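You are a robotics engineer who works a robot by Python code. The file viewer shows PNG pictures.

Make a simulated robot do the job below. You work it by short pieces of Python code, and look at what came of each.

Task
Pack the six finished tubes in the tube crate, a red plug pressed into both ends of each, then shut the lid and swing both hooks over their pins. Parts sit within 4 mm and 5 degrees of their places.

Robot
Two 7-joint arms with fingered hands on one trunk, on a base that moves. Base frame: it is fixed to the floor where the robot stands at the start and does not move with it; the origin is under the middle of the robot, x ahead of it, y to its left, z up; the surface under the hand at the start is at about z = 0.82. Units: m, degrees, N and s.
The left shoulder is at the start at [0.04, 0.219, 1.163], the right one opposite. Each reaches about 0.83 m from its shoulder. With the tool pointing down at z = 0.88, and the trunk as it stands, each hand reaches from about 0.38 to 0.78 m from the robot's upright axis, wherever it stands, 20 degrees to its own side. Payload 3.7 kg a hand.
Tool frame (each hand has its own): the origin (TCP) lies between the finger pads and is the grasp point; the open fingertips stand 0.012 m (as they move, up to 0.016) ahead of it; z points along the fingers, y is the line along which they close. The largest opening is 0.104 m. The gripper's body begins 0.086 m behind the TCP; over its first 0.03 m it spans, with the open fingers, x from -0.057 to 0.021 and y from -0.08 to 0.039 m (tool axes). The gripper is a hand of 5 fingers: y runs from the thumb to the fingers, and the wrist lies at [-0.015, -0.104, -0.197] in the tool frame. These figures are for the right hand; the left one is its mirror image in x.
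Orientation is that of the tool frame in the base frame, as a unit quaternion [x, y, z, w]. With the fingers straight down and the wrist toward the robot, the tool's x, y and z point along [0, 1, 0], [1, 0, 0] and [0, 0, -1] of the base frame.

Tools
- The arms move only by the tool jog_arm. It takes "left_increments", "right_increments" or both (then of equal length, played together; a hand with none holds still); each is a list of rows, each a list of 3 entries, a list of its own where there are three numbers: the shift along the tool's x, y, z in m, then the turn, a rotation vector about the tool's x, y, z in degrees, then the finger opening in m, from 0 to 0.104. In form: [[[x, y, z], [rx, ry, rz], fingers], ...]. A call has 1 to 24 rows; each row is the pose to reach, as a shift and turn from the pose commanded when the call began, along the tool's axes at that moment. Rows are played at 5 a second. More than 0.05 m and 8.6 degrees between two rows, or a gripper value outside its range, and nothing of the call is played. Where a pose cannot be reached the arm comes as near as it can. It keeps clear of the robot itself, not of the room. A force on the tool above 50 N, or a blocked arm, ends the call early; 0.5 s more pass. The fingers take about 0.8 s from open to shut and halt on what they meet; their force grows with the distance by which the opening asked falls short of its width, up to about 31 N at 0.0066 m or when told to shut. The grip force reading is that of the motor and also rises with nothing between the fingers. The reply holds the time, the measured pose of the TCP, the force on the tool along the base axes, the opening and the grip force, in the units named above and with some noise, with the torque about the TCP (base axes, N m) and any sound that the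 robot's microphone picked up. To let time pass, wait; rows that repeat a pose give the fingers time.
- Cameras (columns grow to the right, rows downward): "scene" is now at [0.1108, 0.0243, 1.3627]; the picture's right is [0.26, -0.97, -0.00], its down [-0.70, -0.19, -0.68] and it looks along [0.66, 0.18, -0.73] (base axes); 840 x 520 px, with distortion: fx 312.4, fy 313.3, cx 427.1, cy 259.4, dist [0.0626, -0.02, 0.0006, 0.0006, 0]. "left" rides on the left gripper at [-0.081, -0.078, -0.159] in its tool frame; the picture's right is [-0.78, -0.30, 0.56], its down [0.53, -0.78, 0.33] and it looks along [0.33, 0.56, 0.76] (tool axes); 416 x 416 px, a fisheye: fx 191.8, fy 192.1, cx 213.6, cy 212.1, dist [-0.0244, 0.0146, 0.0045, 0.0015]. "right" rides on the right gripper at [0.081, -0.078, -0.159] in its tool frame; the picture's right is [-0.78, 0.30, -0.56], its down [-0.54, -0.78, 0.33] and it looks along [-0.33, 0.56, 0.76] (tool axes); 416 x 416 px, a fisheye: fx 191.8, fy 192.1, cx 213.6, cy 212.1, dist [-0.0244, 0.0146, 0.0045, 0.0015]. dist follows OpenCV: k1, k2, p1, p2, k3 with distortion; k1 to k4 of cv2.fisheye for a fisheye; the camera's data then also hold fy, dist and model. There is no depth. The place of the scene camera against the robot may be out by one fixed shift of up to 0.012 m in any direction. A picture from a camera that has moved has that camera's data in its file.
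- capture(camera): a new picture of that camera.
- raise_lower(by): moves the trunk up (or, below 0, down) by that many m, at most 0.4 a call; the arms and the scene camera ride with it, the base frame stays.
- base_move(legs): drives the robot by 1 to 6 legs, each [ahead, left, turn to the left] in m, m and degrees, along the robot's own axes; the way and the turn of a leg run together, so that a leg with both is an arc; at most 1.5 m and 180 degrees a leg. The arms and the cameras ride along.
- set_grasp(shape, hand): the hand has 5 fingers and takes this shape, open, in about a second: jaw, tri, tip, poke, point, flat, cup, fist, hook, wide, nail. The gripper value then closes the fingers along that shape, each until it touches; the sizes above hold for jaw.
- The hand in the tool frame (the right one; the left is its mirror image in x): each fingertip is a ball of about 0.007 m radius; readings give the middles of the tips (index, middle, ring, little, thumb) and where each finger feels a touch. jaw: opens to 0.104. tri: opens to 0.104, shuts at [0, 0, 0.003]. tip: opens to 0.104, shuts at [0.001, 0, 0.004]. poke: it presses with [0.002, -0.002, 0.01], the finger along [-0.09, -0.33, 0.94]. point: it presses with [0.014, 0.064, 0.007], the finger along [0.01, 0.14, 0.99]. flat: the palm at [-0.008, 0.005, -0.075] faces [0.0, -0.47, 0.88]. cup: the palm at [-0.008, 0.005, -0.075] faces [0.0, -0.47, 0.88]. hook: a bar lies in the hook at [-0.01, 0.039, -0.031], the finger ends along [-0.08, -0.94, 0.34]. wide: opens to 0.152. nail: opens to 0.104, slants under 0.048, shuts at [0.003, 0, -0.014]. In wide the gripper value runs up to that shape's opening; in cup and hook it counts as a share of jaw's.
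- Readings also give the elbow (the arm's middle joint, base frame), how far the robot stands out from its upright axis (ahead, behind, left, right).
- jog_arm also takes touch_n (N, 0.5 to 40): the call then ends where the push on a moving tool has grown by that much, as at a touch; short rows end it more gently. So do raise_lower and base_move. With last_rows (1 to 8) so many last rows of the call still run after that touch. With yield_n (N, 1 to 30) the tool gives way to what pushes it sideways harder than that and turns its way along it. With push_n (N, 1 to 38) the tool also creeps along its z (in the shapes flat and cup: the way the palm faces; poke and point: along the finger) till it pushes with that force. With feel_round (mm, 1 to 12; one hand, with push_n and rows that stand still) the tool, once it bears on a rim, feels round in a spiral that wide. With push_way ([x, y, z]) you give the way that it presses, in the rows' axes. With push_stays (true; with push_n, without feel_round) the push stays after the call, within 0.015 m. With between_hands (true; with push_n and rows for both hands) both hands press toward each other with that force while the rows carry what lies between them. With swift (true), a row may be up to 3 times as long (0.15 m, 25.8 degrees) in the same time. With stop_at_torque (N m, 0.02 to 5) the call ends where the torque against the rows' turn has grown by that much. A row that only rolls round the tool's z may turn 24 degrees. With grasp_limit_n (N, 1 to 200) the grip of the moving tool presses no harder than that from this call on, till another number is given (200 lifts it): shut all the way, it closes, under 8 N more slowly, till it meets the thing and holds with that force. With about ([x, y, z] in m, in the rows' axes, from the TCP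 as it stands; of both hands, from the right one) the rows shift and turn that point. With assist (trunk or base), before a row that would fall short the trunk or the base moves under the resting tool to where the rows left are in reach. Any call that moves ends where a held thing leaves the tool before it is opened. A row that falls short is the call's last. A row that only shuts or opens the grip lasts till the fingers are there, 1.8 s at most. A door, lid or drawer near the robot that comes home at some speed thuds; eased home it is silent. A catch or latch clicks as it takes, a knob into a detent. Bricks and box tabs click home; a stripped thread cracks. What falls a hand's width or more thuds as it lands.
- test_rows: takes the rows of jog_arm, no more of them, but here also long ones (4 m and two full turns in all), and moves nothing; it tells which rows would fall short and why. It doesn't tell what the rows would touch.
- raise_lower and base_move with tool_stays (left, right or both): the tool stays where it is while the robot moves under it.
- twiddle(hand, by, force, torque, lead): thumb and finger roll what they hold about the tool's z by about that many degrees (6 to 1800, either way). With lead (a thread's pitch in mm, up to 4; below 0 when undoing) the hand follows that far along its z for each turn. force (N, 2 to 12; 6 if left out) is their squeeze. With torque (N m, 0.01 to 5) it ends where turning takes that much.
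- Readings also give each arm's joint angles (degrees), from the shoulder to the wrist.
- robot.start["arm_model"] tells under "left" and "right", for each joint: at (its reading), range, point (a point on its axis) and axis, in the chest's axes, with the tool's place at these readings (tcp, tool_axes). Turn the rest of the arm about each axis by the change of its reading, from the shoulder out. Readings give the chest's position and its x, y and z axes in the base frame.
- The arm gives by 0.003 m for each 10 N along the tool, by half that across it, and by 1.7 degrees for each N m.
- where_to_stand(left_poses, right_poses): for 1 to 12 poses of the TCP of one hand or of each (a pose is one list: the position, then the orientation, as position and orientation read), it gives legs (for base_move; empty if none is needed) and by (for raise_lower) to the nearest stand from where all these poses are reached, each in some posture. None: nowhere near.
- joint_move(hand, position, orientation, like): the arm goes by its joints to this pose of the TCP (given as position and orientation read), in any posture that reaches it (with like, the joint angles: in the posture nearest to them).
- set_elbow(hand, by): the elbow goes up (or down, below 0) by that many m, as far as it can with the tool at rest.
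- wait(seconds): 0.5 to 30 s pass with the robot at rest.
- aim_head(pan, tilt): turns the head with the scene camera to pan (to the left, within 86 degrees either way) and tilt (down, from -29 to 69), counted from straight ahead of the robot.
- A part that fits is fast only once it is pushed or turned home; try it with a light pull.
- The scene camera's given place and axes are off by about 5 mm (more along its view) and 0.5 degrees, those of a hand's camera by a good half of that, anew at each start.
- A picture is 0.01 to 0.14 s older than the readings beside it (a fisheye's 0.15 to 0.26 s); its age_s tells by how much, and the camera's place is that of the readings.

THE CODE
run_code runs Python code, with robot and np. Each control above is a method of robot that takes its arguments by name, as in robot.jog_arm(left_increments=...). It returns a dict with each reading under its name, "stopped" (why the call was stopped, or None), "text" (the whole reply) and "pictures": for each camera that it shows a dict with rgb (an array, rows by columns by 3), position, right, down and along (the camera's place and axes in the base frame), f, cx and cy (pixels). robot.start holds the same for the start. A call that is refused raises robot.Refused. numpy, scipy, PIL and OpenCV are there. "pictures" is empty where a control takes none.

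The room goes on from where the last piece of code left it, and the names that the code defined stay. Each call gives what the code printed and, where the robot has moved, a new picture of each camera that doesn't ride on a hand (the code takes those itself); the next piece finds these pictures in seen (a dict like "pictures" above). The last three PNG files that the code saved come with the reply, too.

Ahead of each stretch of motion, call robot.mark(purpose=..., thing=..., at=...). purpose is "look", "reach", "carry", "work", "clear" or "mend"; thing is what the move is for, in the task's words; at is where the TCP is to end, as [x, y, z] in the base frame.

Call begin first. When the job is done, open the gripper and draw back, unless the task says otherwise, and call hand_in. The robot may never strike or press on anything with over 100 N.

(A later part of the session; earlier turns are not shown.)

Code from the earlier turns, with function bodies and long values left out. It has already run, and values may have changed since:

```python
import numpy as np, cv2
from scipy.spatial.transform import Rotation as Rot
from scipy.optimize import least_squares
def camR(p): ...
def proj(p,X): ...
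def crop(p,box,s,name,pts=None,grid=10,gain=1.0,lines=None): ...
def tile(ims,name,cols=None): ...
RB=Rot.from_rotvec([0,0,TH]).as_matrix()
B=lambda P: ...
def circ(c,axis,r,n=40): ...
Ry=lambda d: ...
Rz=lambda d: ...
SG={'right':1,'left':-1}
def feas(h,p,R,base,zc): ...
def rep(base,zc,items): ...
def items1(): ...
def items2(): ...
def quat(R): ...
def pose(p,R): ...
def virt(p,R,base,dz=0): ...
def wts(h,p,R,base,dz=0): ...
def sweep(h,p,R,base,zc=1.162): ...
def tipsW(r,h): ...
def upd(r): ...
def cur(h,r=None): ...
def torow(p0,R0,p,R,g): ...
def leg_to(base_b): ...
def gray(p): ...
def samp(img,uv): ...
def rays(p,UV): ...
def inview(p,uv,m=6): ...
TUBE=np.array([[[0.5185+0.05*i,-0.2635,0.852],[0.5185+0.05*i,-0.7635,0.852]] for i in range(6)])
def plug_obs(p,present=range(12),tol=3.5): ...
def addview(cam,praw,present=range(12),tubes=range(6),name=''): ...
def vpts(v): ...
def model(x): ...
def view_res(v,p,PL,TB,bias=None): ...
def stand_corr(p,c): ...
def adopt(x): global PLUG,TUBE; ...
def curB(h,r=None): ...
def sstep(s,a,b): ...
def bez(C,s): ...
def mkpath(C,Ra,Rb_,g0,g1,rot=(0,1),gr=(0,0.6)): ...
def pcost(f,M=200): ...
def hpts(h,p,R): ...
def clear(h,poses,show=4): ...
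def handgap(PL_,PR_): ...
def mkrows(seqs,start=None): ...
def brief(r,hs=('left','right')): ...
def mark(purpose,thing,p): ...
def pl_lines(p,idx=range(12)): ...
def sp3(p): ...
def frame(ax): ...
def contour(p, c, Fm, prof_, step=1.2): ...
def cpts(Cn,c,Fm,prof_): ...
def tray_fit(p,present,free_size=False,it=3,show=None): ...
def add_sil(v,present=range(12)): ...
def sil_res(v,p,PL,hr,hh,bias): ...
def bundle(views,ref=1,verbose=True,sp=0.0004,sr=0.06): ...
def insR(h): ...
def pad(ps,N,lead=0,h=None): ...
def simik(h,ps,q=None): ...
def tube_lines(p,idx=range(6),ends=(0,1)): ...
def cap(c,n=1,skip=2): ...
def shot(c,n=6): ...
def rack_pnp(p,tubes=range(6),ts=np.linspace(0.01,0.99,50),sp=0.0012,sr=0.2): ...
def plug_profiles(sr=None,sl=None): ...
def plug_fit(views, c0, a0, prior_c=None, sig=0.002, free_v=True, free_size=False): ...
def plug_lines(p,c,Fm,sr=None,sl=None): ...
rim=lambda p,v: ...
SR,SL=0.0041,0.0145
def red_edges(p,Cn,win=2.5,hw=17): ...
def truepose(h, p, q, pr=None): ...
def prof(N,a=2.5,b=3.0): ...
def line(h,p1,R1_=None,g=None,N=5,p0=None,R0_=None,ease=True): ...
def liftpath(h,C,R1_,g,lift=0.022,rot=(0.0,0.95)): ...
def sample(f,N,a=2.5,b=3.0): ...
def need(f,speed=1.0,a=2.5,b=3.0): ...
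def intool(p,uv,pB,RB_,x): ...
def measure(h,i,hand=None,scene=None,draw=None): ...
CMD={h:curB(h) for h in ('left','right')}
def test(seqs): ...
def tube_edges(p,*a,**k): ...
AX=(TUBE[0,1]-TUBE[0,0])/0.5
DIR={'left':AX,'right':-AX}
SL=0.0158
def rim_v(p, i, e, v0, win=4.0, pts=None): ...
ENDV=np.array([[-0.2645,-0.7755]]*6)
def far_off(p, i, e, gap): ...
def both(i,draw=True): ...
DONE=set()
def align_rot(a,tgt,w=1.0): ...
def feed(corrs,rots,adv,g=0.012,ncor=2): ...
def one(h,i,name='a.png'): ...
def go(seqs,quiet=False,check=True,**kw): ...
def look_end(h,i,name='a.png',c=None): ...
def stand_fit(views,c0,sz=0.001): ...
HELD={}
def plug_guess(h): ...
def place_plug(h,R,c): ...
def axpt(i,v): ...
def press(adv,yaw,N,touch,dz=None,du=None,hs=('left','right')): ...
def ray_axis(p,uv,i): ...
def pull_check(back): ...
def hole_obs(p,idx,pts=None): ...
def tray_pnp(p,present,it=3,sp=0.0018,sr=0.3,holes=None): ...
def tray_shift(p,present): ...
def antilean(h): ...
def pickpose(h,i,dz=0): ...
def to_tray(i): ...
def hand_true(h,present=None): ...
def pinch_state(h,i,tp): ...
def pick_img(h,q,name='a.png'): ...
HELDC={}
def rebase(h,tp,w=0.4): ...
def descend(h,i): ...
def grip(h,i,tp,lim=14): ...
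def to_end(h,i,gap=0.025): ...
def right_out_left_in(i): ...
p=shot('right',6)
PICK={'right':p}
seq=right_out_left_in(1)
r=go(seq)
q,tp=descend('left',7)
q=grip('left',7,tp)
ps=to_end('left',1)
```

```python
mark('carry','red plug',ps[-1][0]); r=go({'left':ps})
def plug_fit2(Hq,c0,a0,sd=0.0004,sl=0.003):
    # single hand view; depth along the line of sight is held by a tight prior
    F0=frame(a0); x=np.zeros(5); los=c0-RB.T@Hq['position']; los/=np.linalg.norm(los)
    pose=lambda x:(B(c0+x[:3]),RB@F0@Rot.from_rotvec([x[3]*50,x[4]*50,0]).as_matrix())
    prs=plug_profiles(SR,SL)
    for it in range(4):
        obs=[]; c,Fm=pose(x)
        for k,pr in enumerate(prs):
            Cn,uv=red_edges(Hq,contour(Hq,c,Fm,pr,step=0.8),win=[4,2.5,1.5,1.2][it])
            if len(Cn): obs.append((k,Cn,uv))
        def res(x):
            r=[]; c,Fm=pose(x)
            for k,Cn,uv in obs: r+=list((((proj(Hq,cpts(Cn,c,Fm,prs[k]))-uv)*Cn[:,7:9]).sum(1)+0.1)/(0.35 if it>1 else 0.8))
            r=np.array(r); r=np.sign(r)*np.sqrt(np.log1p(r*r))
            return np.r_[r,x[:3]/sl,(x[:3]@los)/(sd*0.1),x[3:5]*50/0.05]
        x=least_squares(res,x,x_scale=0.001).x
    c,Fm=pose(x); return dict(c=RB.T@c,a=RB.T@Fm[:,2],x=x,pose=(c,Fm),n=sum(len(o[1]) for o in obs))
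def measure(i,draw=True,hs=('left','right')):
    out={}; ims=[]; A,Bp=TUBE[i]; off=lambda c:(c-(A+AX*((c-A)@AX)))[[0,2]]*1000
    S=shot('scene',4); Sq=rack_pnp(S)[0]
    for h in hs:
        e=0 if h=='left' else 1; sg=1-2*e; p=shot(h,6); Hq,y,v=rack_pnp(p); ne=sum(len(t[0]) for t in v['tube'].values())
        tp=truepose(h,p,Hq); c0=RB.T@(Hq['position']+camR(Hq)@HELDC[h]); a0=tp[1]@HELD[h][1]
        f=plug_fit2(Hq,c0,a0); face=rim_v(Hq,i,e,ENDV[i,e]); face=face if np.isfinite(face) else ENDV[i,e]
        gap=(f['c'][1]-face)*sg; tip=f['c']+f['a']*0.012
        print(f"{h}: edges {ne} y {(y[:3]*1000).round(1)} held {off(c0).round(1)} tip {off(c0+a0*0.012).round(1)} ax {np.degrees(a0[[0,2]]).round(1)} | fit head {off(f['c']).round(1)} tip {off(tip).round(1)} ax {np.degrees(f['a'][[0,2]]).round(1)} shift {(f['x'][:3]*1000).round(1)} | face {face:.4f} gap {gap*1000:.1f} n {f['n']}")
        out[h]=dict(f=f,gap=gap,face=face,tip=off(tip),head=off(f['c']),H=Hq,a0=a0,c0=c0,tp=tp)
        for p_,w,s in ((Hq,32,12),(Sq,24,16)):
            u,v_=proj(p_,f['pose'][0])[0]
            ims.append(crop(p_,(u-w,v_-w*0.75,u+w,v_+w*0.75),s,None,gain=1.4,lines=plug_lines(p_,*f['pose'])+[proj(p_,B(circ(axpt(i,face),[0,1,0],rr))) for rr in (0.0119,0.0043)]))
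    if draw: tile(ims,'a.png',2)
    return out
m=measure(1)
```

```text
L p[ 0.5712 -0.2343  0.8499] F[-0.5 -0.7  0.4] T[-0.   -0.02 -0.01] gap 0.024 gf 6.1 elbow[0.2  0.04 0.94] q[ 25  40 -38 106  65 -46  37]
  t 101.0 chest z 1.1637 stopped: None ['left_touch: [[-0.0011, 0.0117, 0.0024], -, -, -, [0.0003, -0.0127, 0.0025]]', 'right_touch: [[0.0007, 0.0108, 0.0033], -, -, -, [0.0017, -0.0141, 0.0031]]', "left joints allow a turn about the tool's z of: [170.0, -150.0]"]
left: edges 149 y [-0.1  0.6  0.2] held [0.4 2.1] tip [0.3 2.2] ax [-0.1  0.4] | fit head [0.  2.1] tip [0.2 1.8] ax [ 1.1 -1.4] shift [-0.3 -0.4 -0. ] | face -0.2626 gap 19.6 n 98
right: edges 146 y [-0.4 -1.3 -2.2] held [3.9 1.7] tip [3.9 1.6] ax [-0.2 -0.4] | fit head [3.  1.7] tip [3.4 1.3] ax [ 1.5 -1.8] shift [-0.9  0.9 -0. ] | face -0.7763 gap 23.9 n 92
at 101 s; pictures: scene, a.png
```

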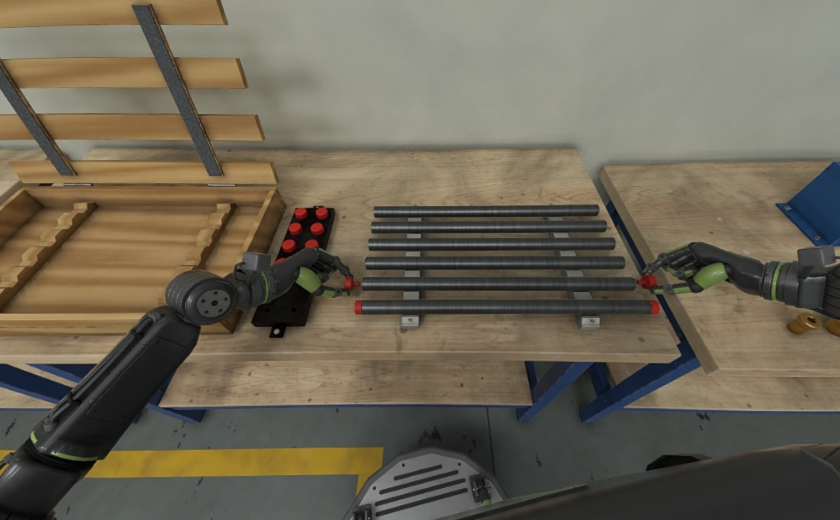

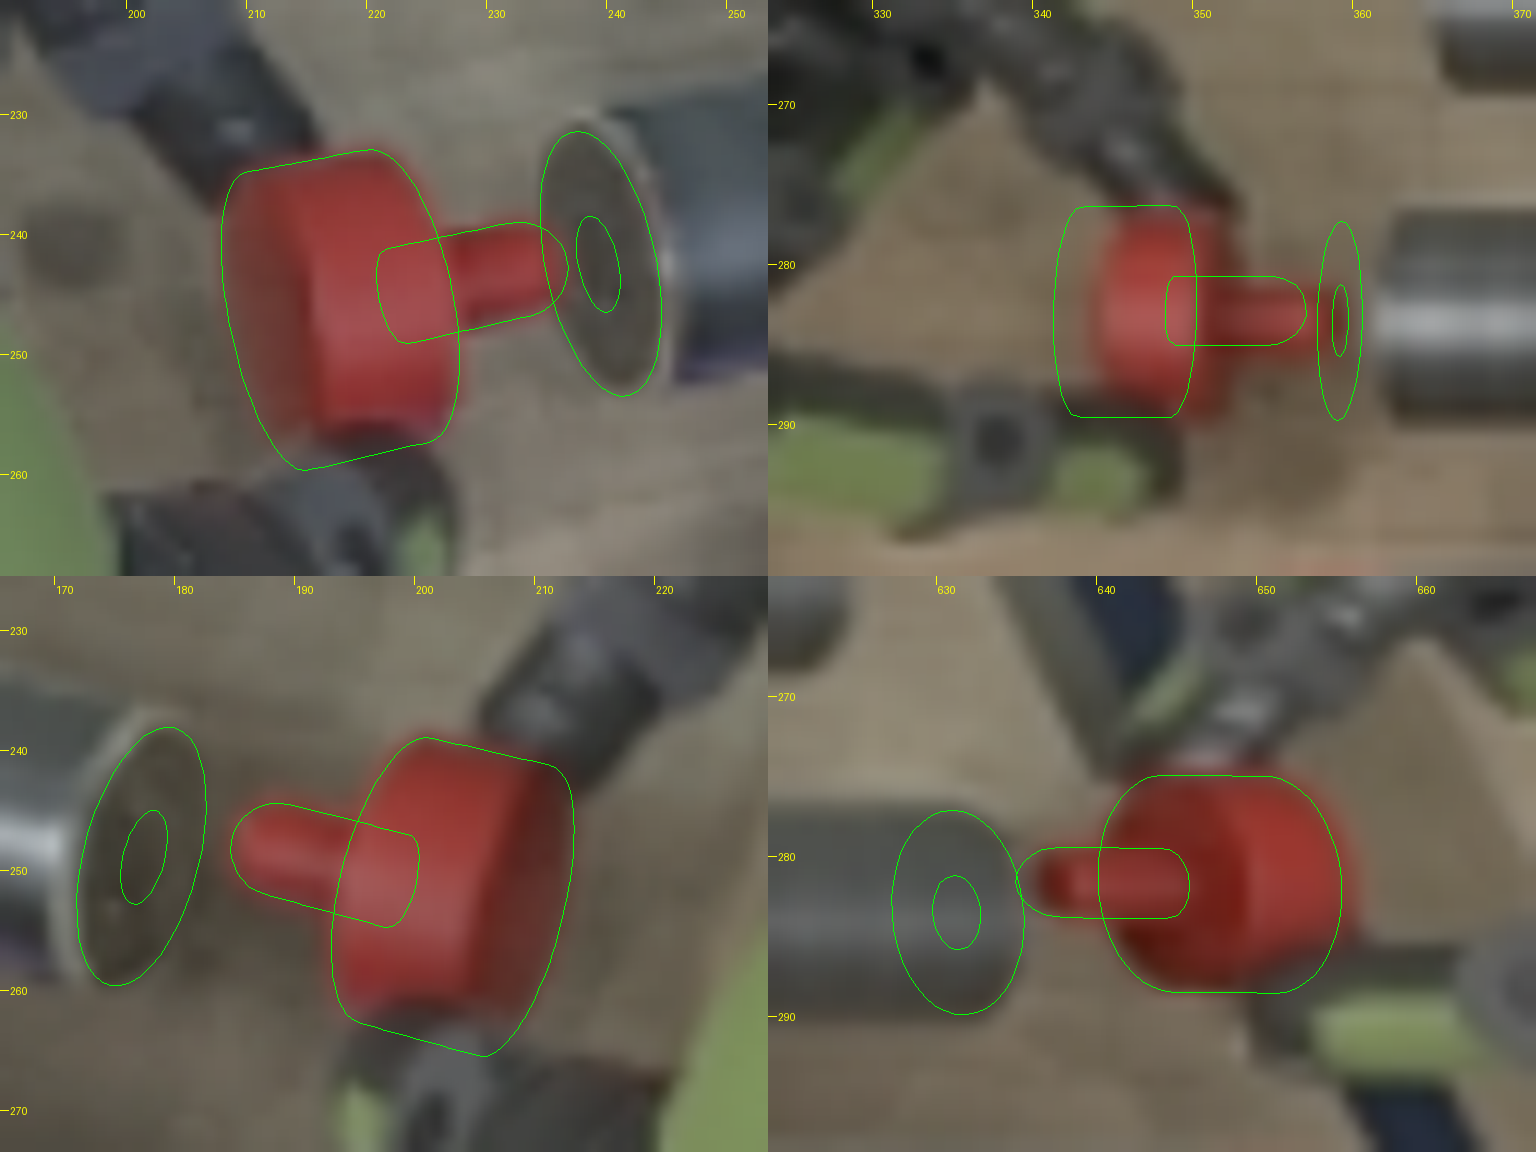

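```python
def closein(m,gap=0.0175,wz=1.0):
    corrs={};rots={};adv={}
    for h in m:
        o=0.7*m[h]['tip']+0.3*m[h]['head']; corrs[h]=np.array([-o[0],0,-o[1]*wz])/1000
        a=m[h]['f']['a']*0.5+m[h]['a0']*0.5; rots[h]=align_rot(a/np.linalg.norm(a),DIR[h])
        d=max(m[h]['gap']-gap,0); adv[h]=[d*0.45,d*0.95,d]
    mark('carry','red plug',CMD['right'][0]+DIR['right']*adv['right'][-1] if 'right' in m else CMD['left'][0])
    return go(feed(corrs,rots,adv))
r=closein(m); m=measure(1)
```

```text
L p[ 0.5701 -0.2347  0.8467] F[-0.5  1.1  0.7] T[-0.01  0.01  0.02] gap 0.024 gf 5.9 elbow[0.2  0.04 0.94] q[ 25  40 -38 105  65 -46  37]
  R p[ 0.5759 -0.8037  0.8496] F[-1.  -0.2  0.7] T[ 0.02 -0.   -0.03] gap 0.0211 gf 14.3 elbow[ 0.23 -0.92  1.14] q[ 101  103 -134   87  165  -39  -44]
  t 101.9 chest z 1.1637 stopped: None ['left_touch: [[-0.0008, 0.0128, 0.0026], -, -, -, [0.0002, -0.0129, 0.0029]]', 'right_touch: [[0.0009, 0.0105, 0.0045], -, -, -, [0.0012, -0.0145, 0.0034]]', "left joints allow a turn about the tool's z of: [170.0, -160.0]", "right joints allow a turn about the tool's z of: [170.0, -10.0]"]
left: edges 135 y [-0.1  1.2  0.4] held [ 0.2 -1.3] tip [ 0.2 -1.1] ax [0.1 0.9] | fit head [-0.1 -1.3] tip [ 0.1 -1.6] ax [ 1.2 -1.5] shift [-0.3 -0.4 -0. ] | face -0.2639 gap 18.4 n 99
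right: edges 141 y [-0.1 -1.3 -1.1] held [1.8 0.4] tip [1.6 0.5] ax [-0.7  0.6] | fit head [0.9 0.3] tip [1.1 0.1] ax [ 1.1 -0.9] shift [-0.9  0.9 -0. ] | face -0.7747 gap 20.1 n 93
at 102 s; pictures: scene, a.png
```

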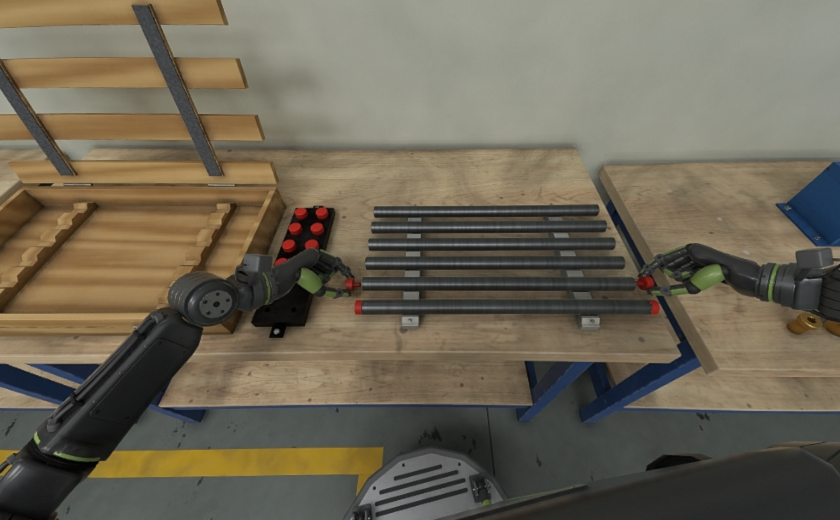

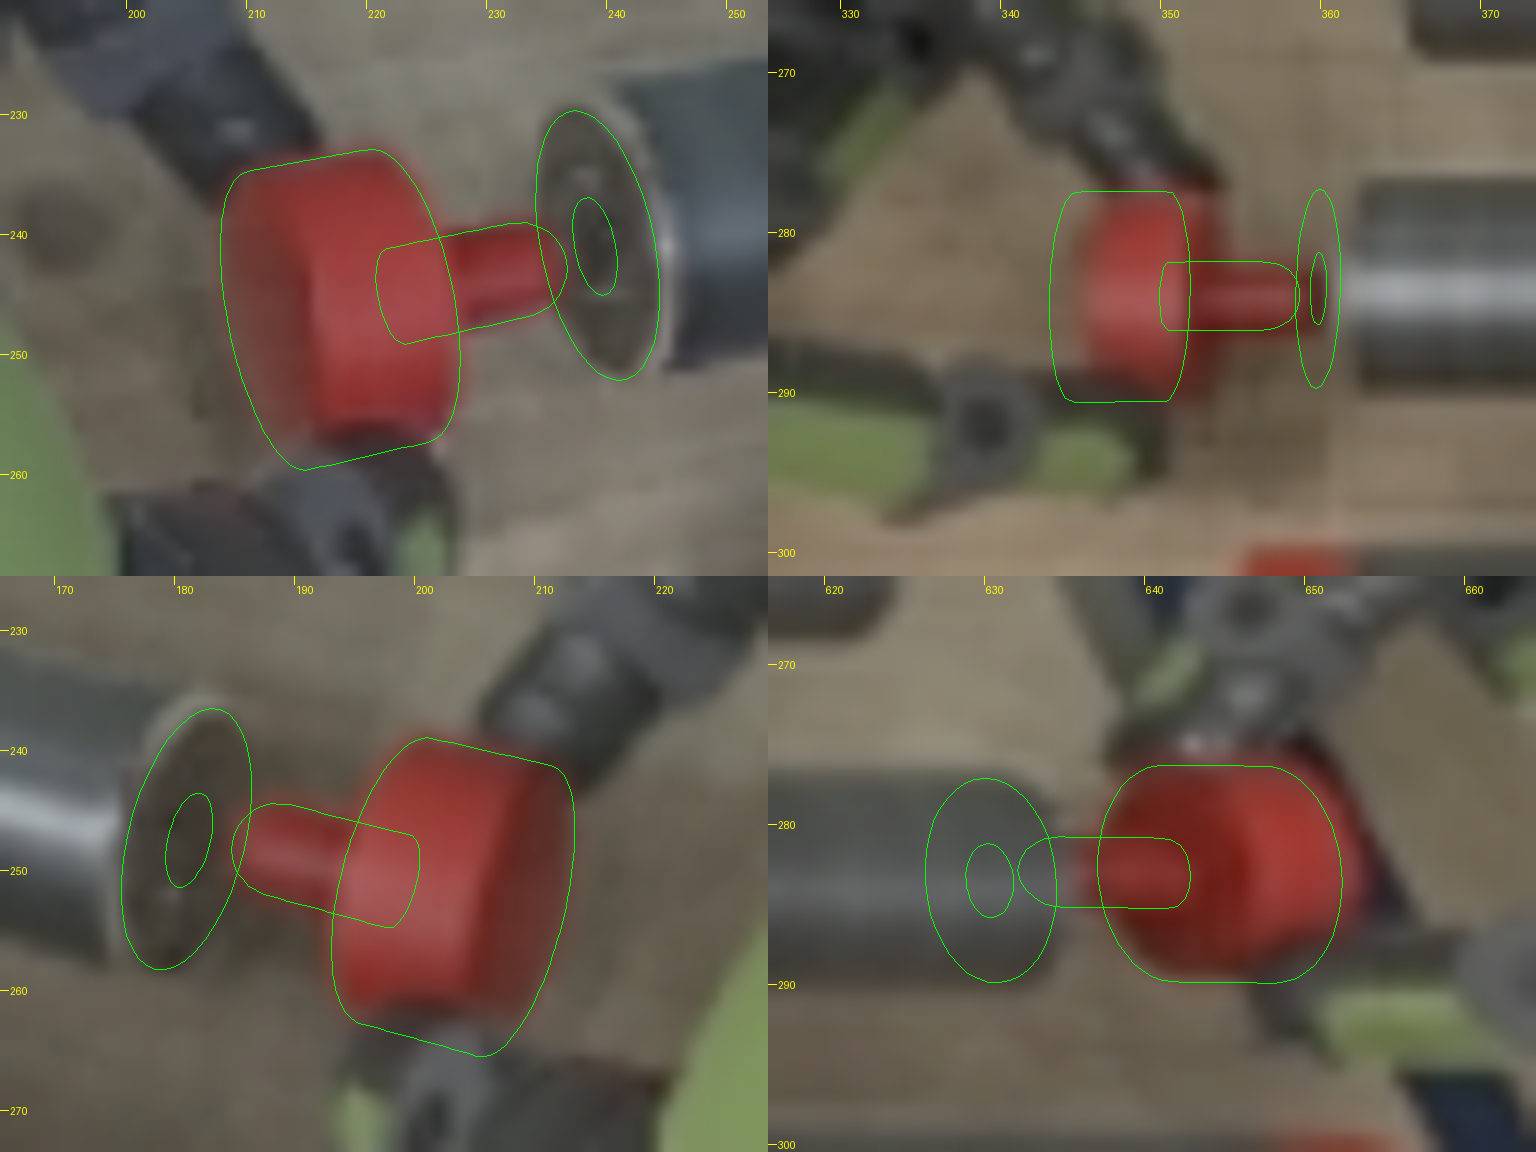

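```python
def enter(m,gap=0.006,touch=5,k=0.8):
    corrs={};rots={};adv={}
    for h in m:
        o=m[h]['tip']; corrs[h]=np.array([-o[0],0,-o[1]])/1000*k; rots[h]=np.zeros(3)
        d=max(m[h]['gap']-gap,0); adv[h]=[d*s for s in (0.12,0.32,0.55,0.78,0.97,1.0)]
    mark('work','red plug',CMD['right'][0]+DIR['right']*adv['right'][-1])
    return go(feed(corrs,rots,adv,ncor=1),touch_n=touch)
r=enter(m); m=measure(1)
```

```text
L p[ 0.5711 -0.2458  0.8502] F[0.9 3.  0.3] T[-0.   -0.02  0.  ] gap 0.022 gf 14.1 elbow[0.2  0.03 0.94] q[ 25  38 -38 106  63 -46  39]
  R p[ 0.5736 -0.7903  0.8497] F[ 0.1 -4.6  0.9] T[0.01 0.01 0.04] gap 0.0209 gf 13.5 elbow[ 0.23 -0.92  1.14] q[ 100  103 -133   89  164  -37  -42]
  t 103.6 chest z 1.1637 stopped: None ['left_touch: [[-0.0017, 0.0136, 0.0035], -, -, -, [0.0, -0.0112, 0.0026]]', 'right_touch: [[0.001, 0.0111, 0.0042], -, -, -, [-0.0007, -0.0129, 0.0029]]', "left joints allow a turn about the tool's z of: [180.0, -150.0]", "right joints allow a turn about the tool's z of: [20.0, -10.0]"]
left: edges 142 y [ 0.2  1.3 -0.4] held [0.7 0.3] tip [0.6 0.5] ax [-0.1  0.6] | fit head [0.5 0.1] tip [ 0.6 -0.2] ax [ 0.4 -1.5] shift [-0.2  0.3 -0.2] | face -0.2632 gap 9.6 n 84
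right: edges 134 y [ 0.  -2.  -1.2] held [1.2 0.4] tip [1.  0.5] ax [-1.2  0.5] | fit head [ 0.2 -0.2] tip [-0.3 -0.5] ax [-2.5 -1.8] shift [-1.1 -0.2 -0.5] | face -0.7753 gap 7.7 n 67
at 104 s; pictures: scene, a.png
```

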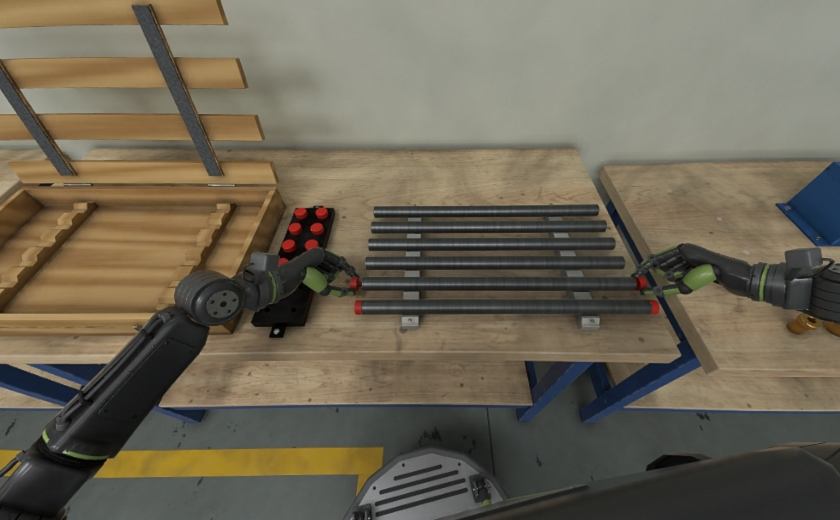

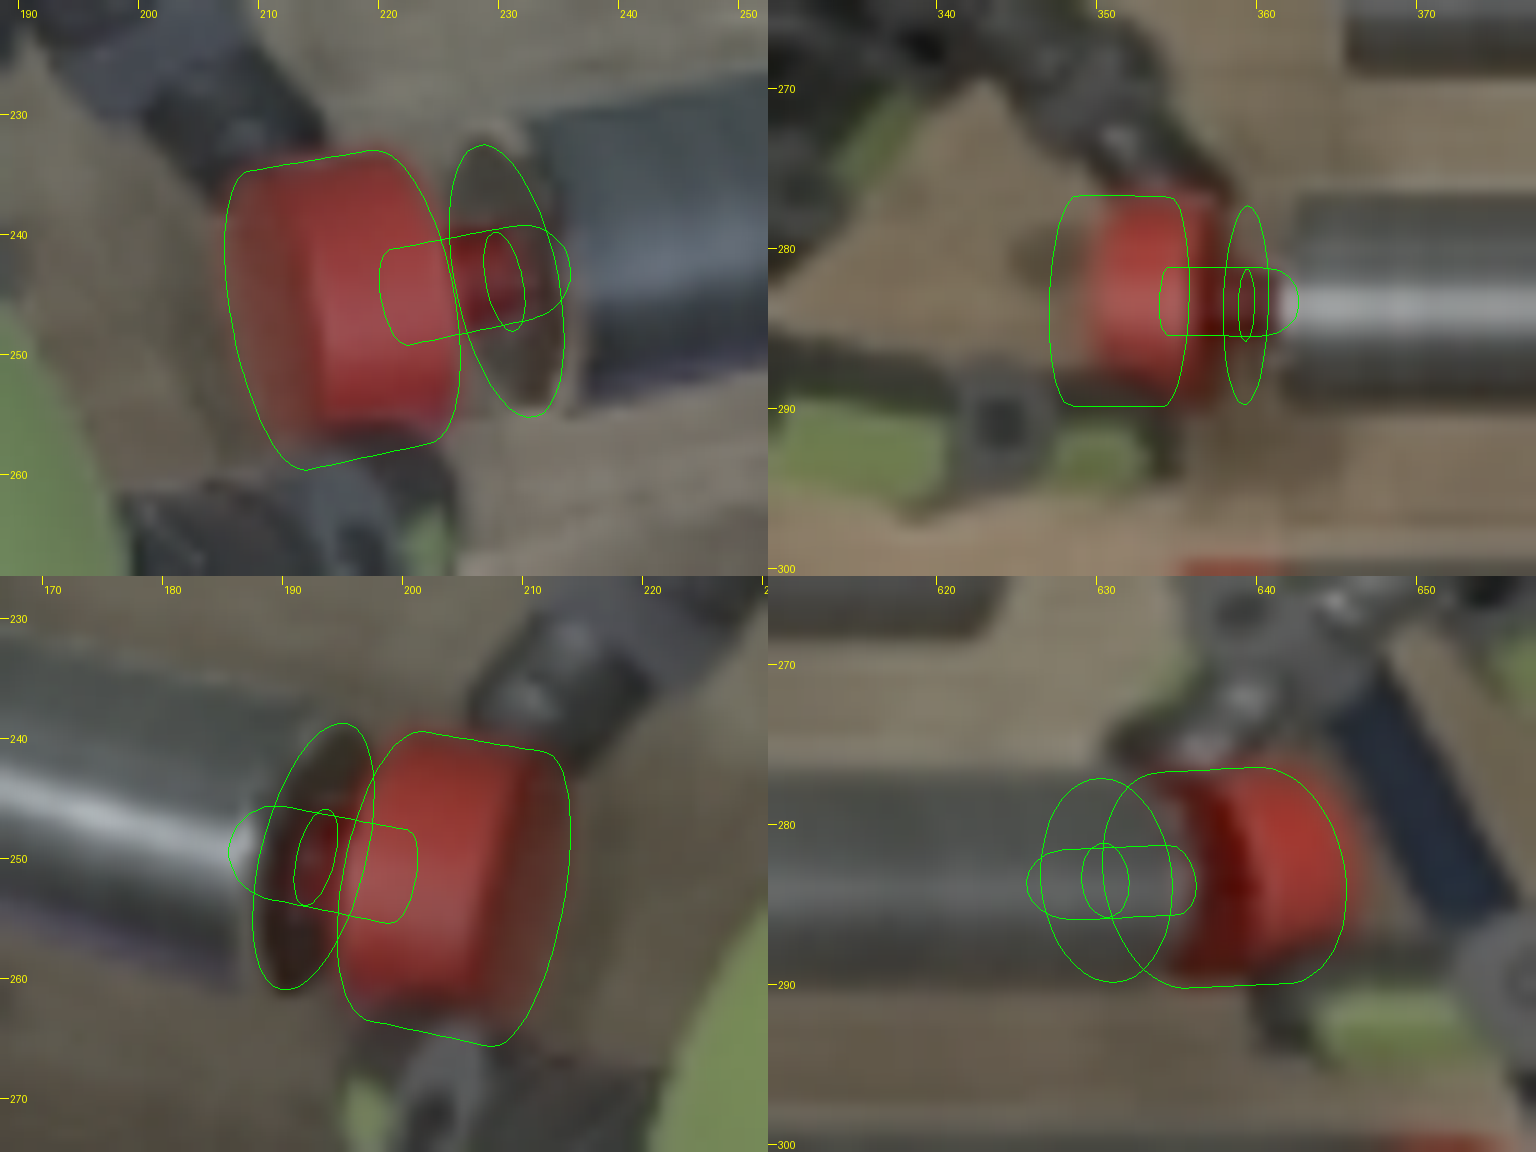

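```python
def press(adv,yaw,N,touch,dz=None,du=None,hs=('left','right'),**kw):
    seq={}
    for h in hs:
        p0,R0_=CMD[h]; piv=p0+R0_@HELD[h][0] if h in HELD else p0+DIR[h]*0.008; ps=[]
        w=np.r_[np.ones(N-1),0.1]; w=np.cumsum(w)/w.sum()
        for s in w:
            D=Rz(-SG[h]*yaw[h]*s); ps.append((piv+D@(p0-piv)+DIR[h]*adv[h]*s+np.array([(du or {}).get(h,0),0,(dz or {}).get(h,0)])*min(1,2*s),D@R0_,0.012))
        seq[h]=ps
    return go(seq,touch_n=touch,**kw)
adv={h:m[h]['gap']+0.0075 for h in m}
mark('work','red plug',CMD['right'][0]+DIR['right']*adv['right'])
r=press(adv,{'left':3,'right':3.5},8,22,grasp_limit_n=200); m=measure(1)
```

```text
L p[ 0.5704 -0.2566  0.8489] F[-0.3 14.3  0.4] T[ 0.01 -0.02  0.09] gap 0.019 gf 30.9 elbow[0.2  0.03 0.93] q[ 24  37 -39 109  55 -46  47]
  R p[ 0.5733 -0.7816  0.8505] F[ -1.  -15.7   2.1] T[-0.03  0.07  0.02] gap 0.0178 gf 27.3 elbow[ 0.21 -0.92  1.13] q[ 102  107 -133   95  158  -31  -36]
  t 105.7 chest z 1.1607 stopped: None ['left_touch: [[0.0, 0.013, 0.003], -, -, -, [0.0034, -0.0124, 0.0026]]', 'right_touch: [[-0.0004, 0.0118, 0.0043], -, -, -, [-0.0003, -0.0125, 0.0033]]', "left joints allow a turn about the tool's z of: [20.0, -140.0]", "right joints allow a turn about the tool's z of: [20.0, -10.0]", 'heard: snap, snap']
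left: edges 131 y [-0.3  0.3  0.9] held [0.2 1.1] tip [0.7 1.2] ax [2.8 0.6] | fit head [-0.3  0.1] tip [-0.5 -0.2] ax [-0.8 -1.1] shift [-0.4  2.2 -1. ] | face -0.2640 gap -0.9 n 67
right: edges 133 y [-0.1 -1.6 -1.4] held [0.5 0.7] tip [1.1 0.8] ax [2.6 0.4] | fit head [-0.3 -0.4] tip [-0.5 -0.7] ax [-1.1 -1.6] shift [-0.8 -1.9 -1.1] | face -0.7757 gap 0.8 n 65
at 106 s; pictures: scene, a.png
```

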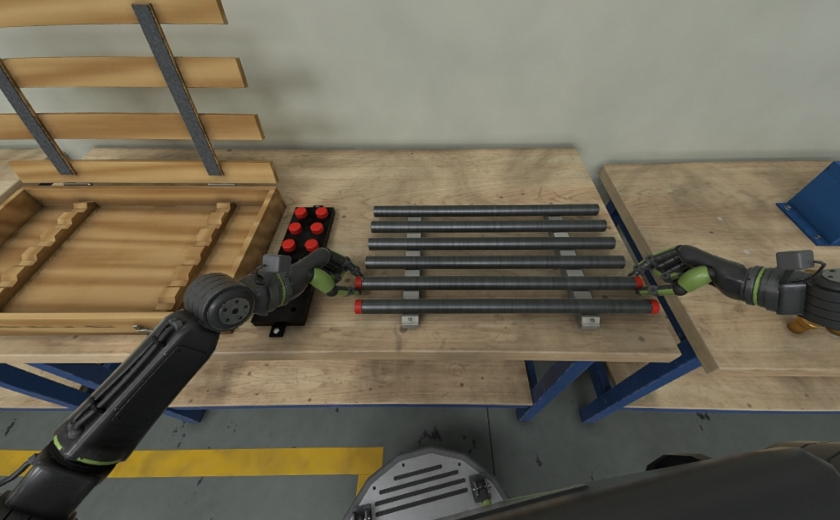

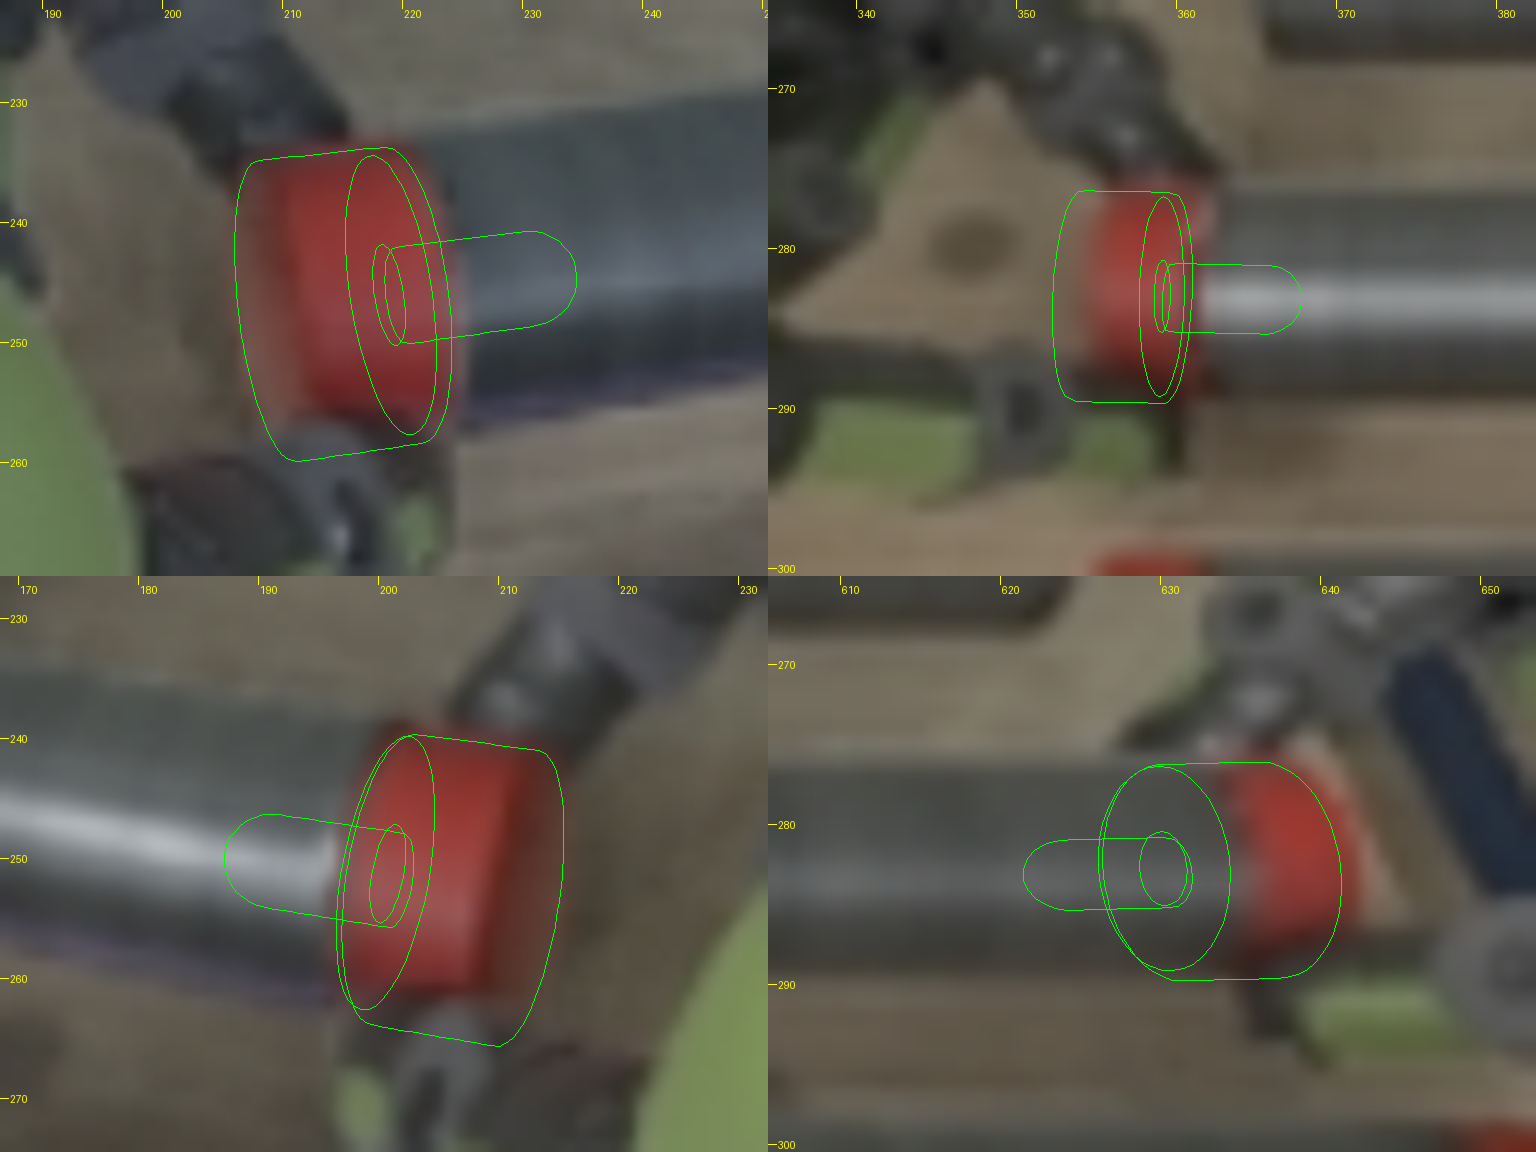

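```python
mark('work','red plug',CMD['right'][0]-DIR['right']*0.009)
r=pull_check({'left':0.009,'right':0.009}); m=measure(1)
```

```text
L p[ 0.5703 -0.2541  0.8487] F[ 0.3  2.  -1.7] T[ 0.01 -0.02 -0.03] gap 0.0187 gf 30.7 elbow[0.2  0.03 0.93] q[ 24  38 -39 108  57 -46  45]
  R p[ 0.5729 -0.7823  0.8496] F[-0.2 -3.8  0.2] T[-0.01  0.    0.07] gap 0.0177 gf 27.9 elbow[ 0.21 -0.92  1.13] q[ 103  106 -134   93  158  -33  -37]
  t 106.7 chest z 1.1611 stopped: None ['left_touch: [[-0.0011, 0.0123, 0.0029], -, -, -, [0.0004, -0.0115, 0.0029]]', 'right_touch: [[0.0014, 0.0116, 0.004], -, -, -, [0.0004, -0.0131, 0.0029]]', "left joints allow a turn about the tool's z of: [180.0, -140.0]", "right joints allow a turn about the tool's z of: [20.0, -10.0]"]
left: edges 134 y [-0.3  0.1  0.7] held [ 0.4 -0. ] tip [0.9 0.2] ax [2.6 0.9] | fit head [-0.1 -0.3] tip [-0.2 -0.4] ax [-0.4 -0.7] shift [-0.5  0.1 -0.3] | face -0.2640 gap 0.6 n 74
right: edges 132 y [-0.5 -0.5 -2.3] held [0.6 0.5] tip [1.1 0.6] ax [2.1 0.6] | fit head [-0.5 -0. ] tip [-0.9 -0.3] ax [-1.8 -1.5] shift [-1.1 -0.  -0.5] | face -0.7757 gap 0.7 n 50
at 107 s; pictures: scene, a.png
```

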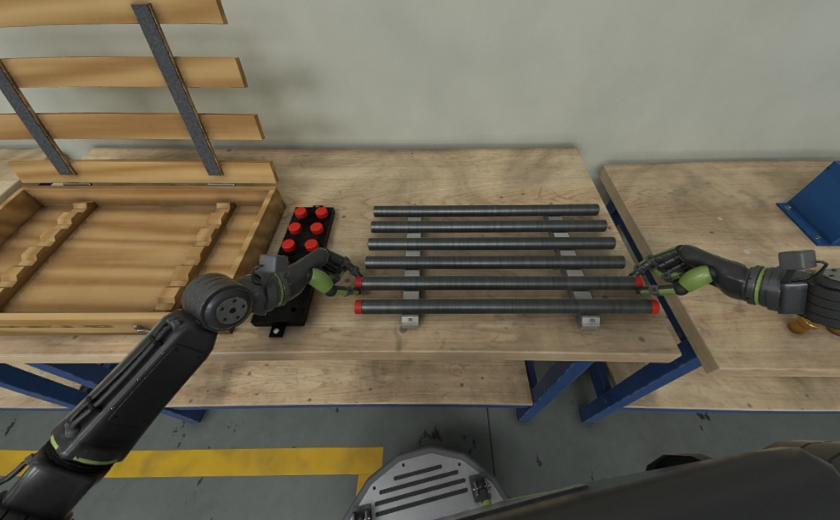

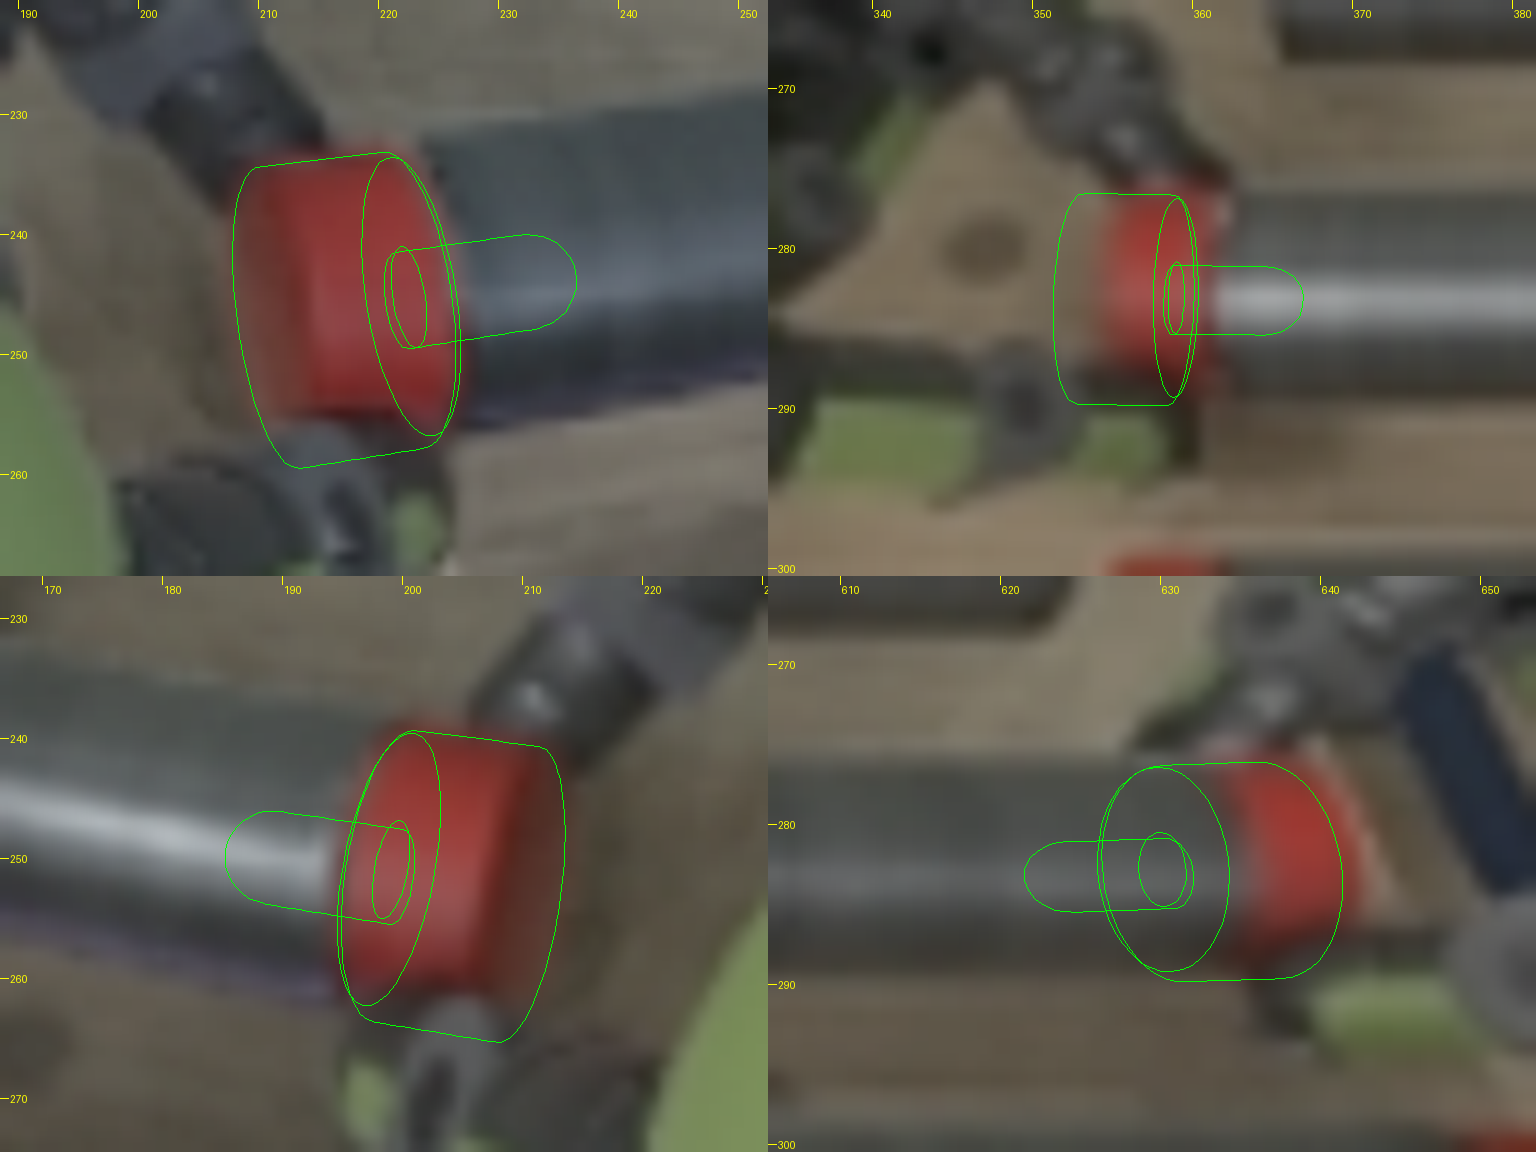

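```python
def pull_check(back):
    seq={}
    for h in ('left','right'):
        p0,R0_=CMD[h]; seq[h]=[(p0-DIR[h]*back[h]*s,R0_,0.012) for s in ((0.4,0.8,1) if back[h]>0.008 else (0.6,1))]
    return go(seq)
mark('work','red plug',CMD['right'][0]-DIR['right']*0.005)
r=pull_check({'left':0.005,'right':0.005}); m=measure(1)
```

```text
L p[ 0.5695 -0.252   0.847 ] F[ 1.8 -3.2 -3.4] T[ 0.01 -0.06 -0.06] gap 0.0187 gf 30.8 elbow[0.2  0.03 0.93] q[ 24  38 -39 108  58 -46  45]
  R p[ 0.573  -0.7842  0.8492] F[-0.4  3.7  0.2] T[-0.01 -0.01  0.1 ] gap 0.0178 gf 28.0 elbow[ 0.21 -0.92  1.13] q[ 103  106 -134   93  159  -34  -38]
  t 107.4 chest z 1.1611 stopped: None ['left_touch: [[-0.0014, 0.0132, 0.0038], -, -, -, [-0.0014, -0.012, 0.0026]]', 'right_touch: [[0.001, 0.0124, 0.004], -, -, -, [0.0021, -0.0129, 0.0032]]', "left joints allow a turn about the tool's z of: [180.0, -140.0]", "right joints allow a turn about the tool's z of: [20.0, -10.0]"]
left: edges 131 y [-0.4  2.1  1.5] held [-0.3 -0.5] tip [ 0.1 -0.3] ax [2.3 1. ] | fit head [-0.1  0. ] tip [ 0.3 -0.3] ax [ 2.  -1.6] shift [ 0.2 -1.3  0.6] | face -0.2659 gap 3.7 n 75
right: edges 142 y [-0.3 -0.5 -1.7] held [0.3 0.3] tip [0.7 0.4] ax [2.  0.7] | fit head [-0.5  0.3] tip [-0.5 -0.1] ax [-0.1 -1.8] shift [-0.8  1.   0. ] | face -0.7757 gap 0.8 n 73
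at 107 s; pictures: scene, a.png
```

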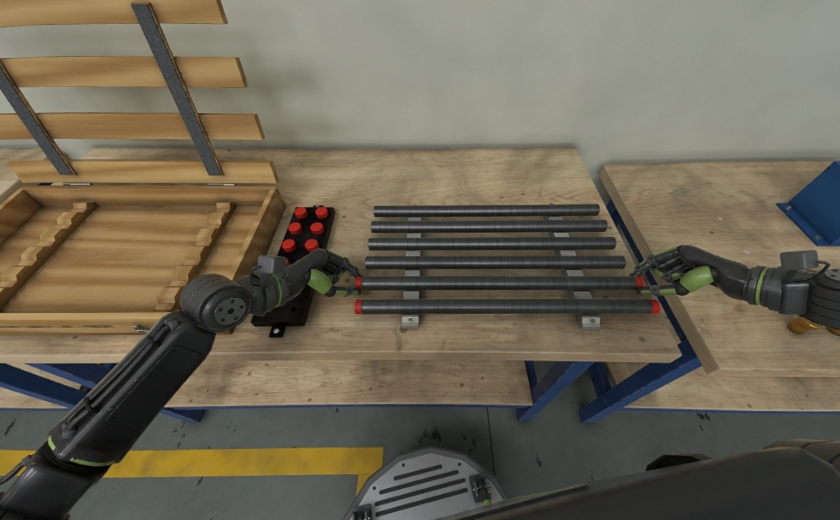

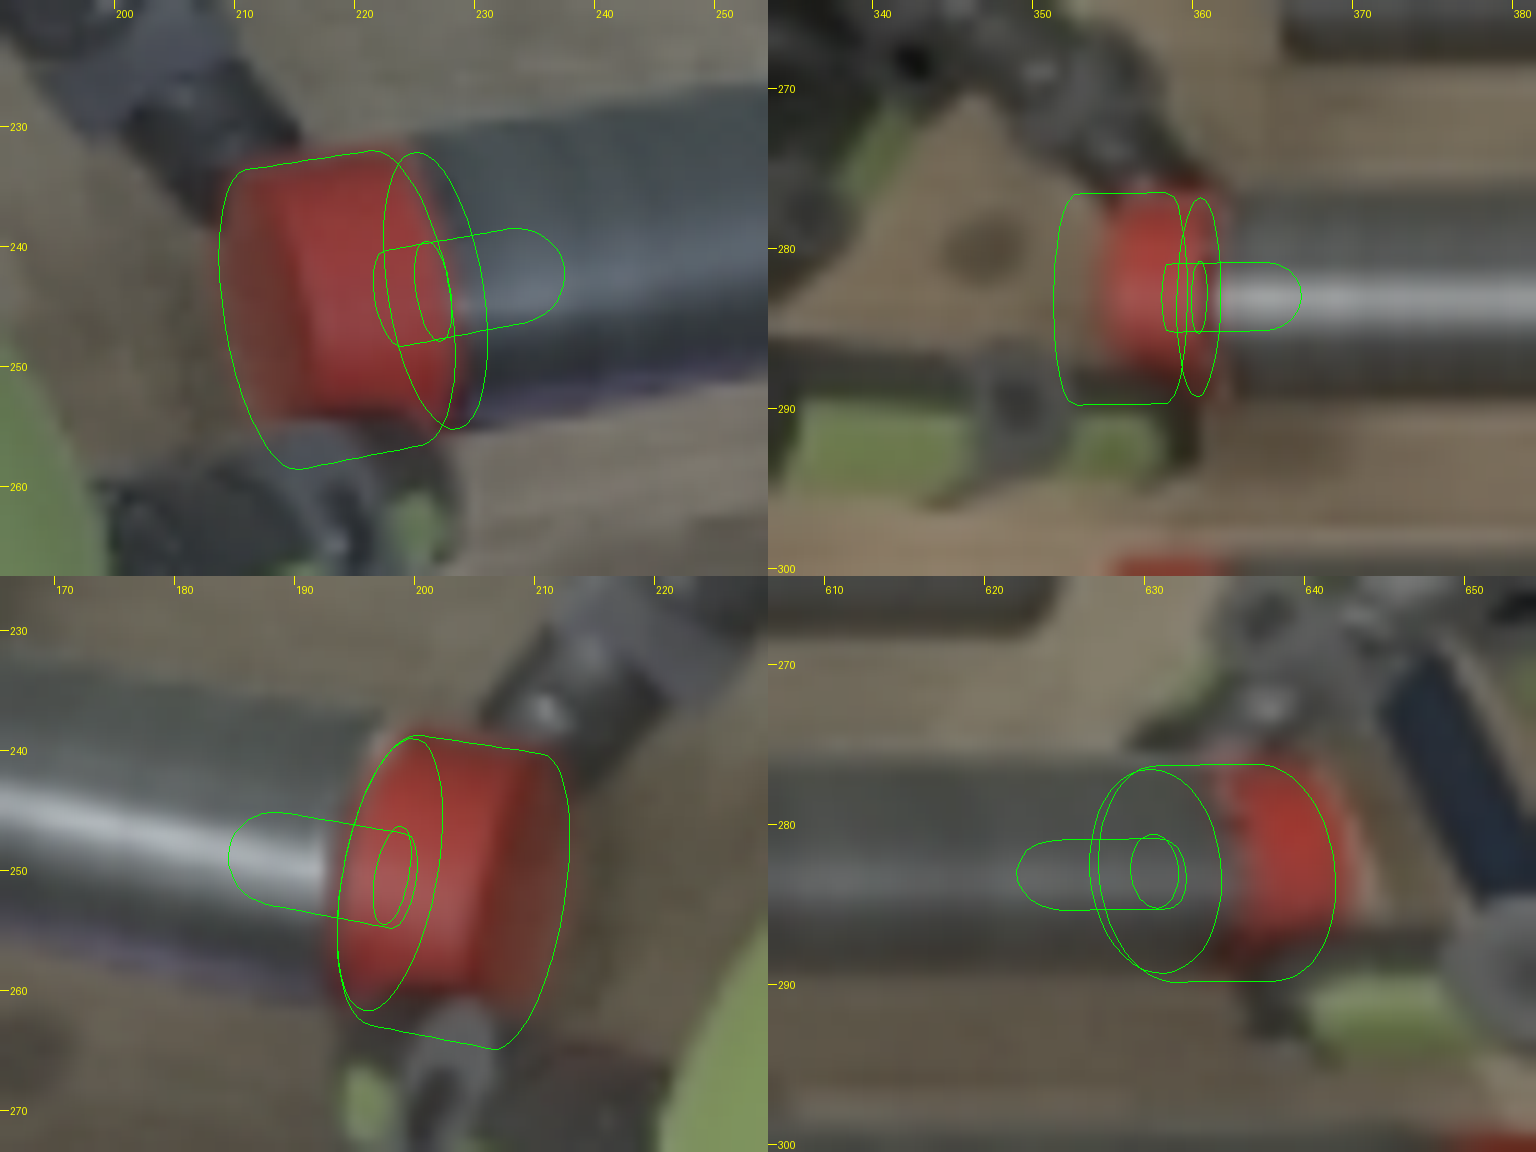

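```python
DONE.add(1)
seq=to_tray(2); mark('reach','red plug',seq['right'][-1][0]); r=go(seq)
q,tp,n=hand_true('right'); print(n,pinch_state('right',2,tp))
S=shot('scene',4); ims=[]
for e in (0,1):
    u,v=proj(S,B(axpt(1,ENDV[1,e])))[0]; ims.append(crop(S,(u-30,v-25,u+30,v+35),12,None,gain=1.3))
tile(ims,'a.png',2)
```

```text
L p[0.6292 0.0153 0.9987] F[ 0.1  0.3 -0.9] T[-0.01 -0.02  0.01] gap 0.0376 gf 0.0 elbow[0.23 0.11 1.08] q[ 58  58 -53 112  38 -65  -9]
  R p[ 0.6215 -0.1416  0.8737] F[ 0.  -1.   0.7] T[ 0.01 -0.01  0.03] gap 0.0369 gf 0.0 elbow[ 0.53 -0.56  1.14] q[  86    8 -111   85   40  -20   -2]
  t 114.3 chest z 1.164 stopped: None ["left joints allow a turn about the tool's z of: [190.0, -220.0]", "right joints allow a turn about the tool's z of: [90.0, -20.0]"]
(265, {0: [0.1, -0.2], 1: [0.1, -0.1], 6: [0.1, -0.1], 7: [0.4, 0.0]}) deep 5.4 side 0.3 below top -20.8 rot [-0.1 -0.3  0.3]
at 114 s; pictures: scene, a.png
```

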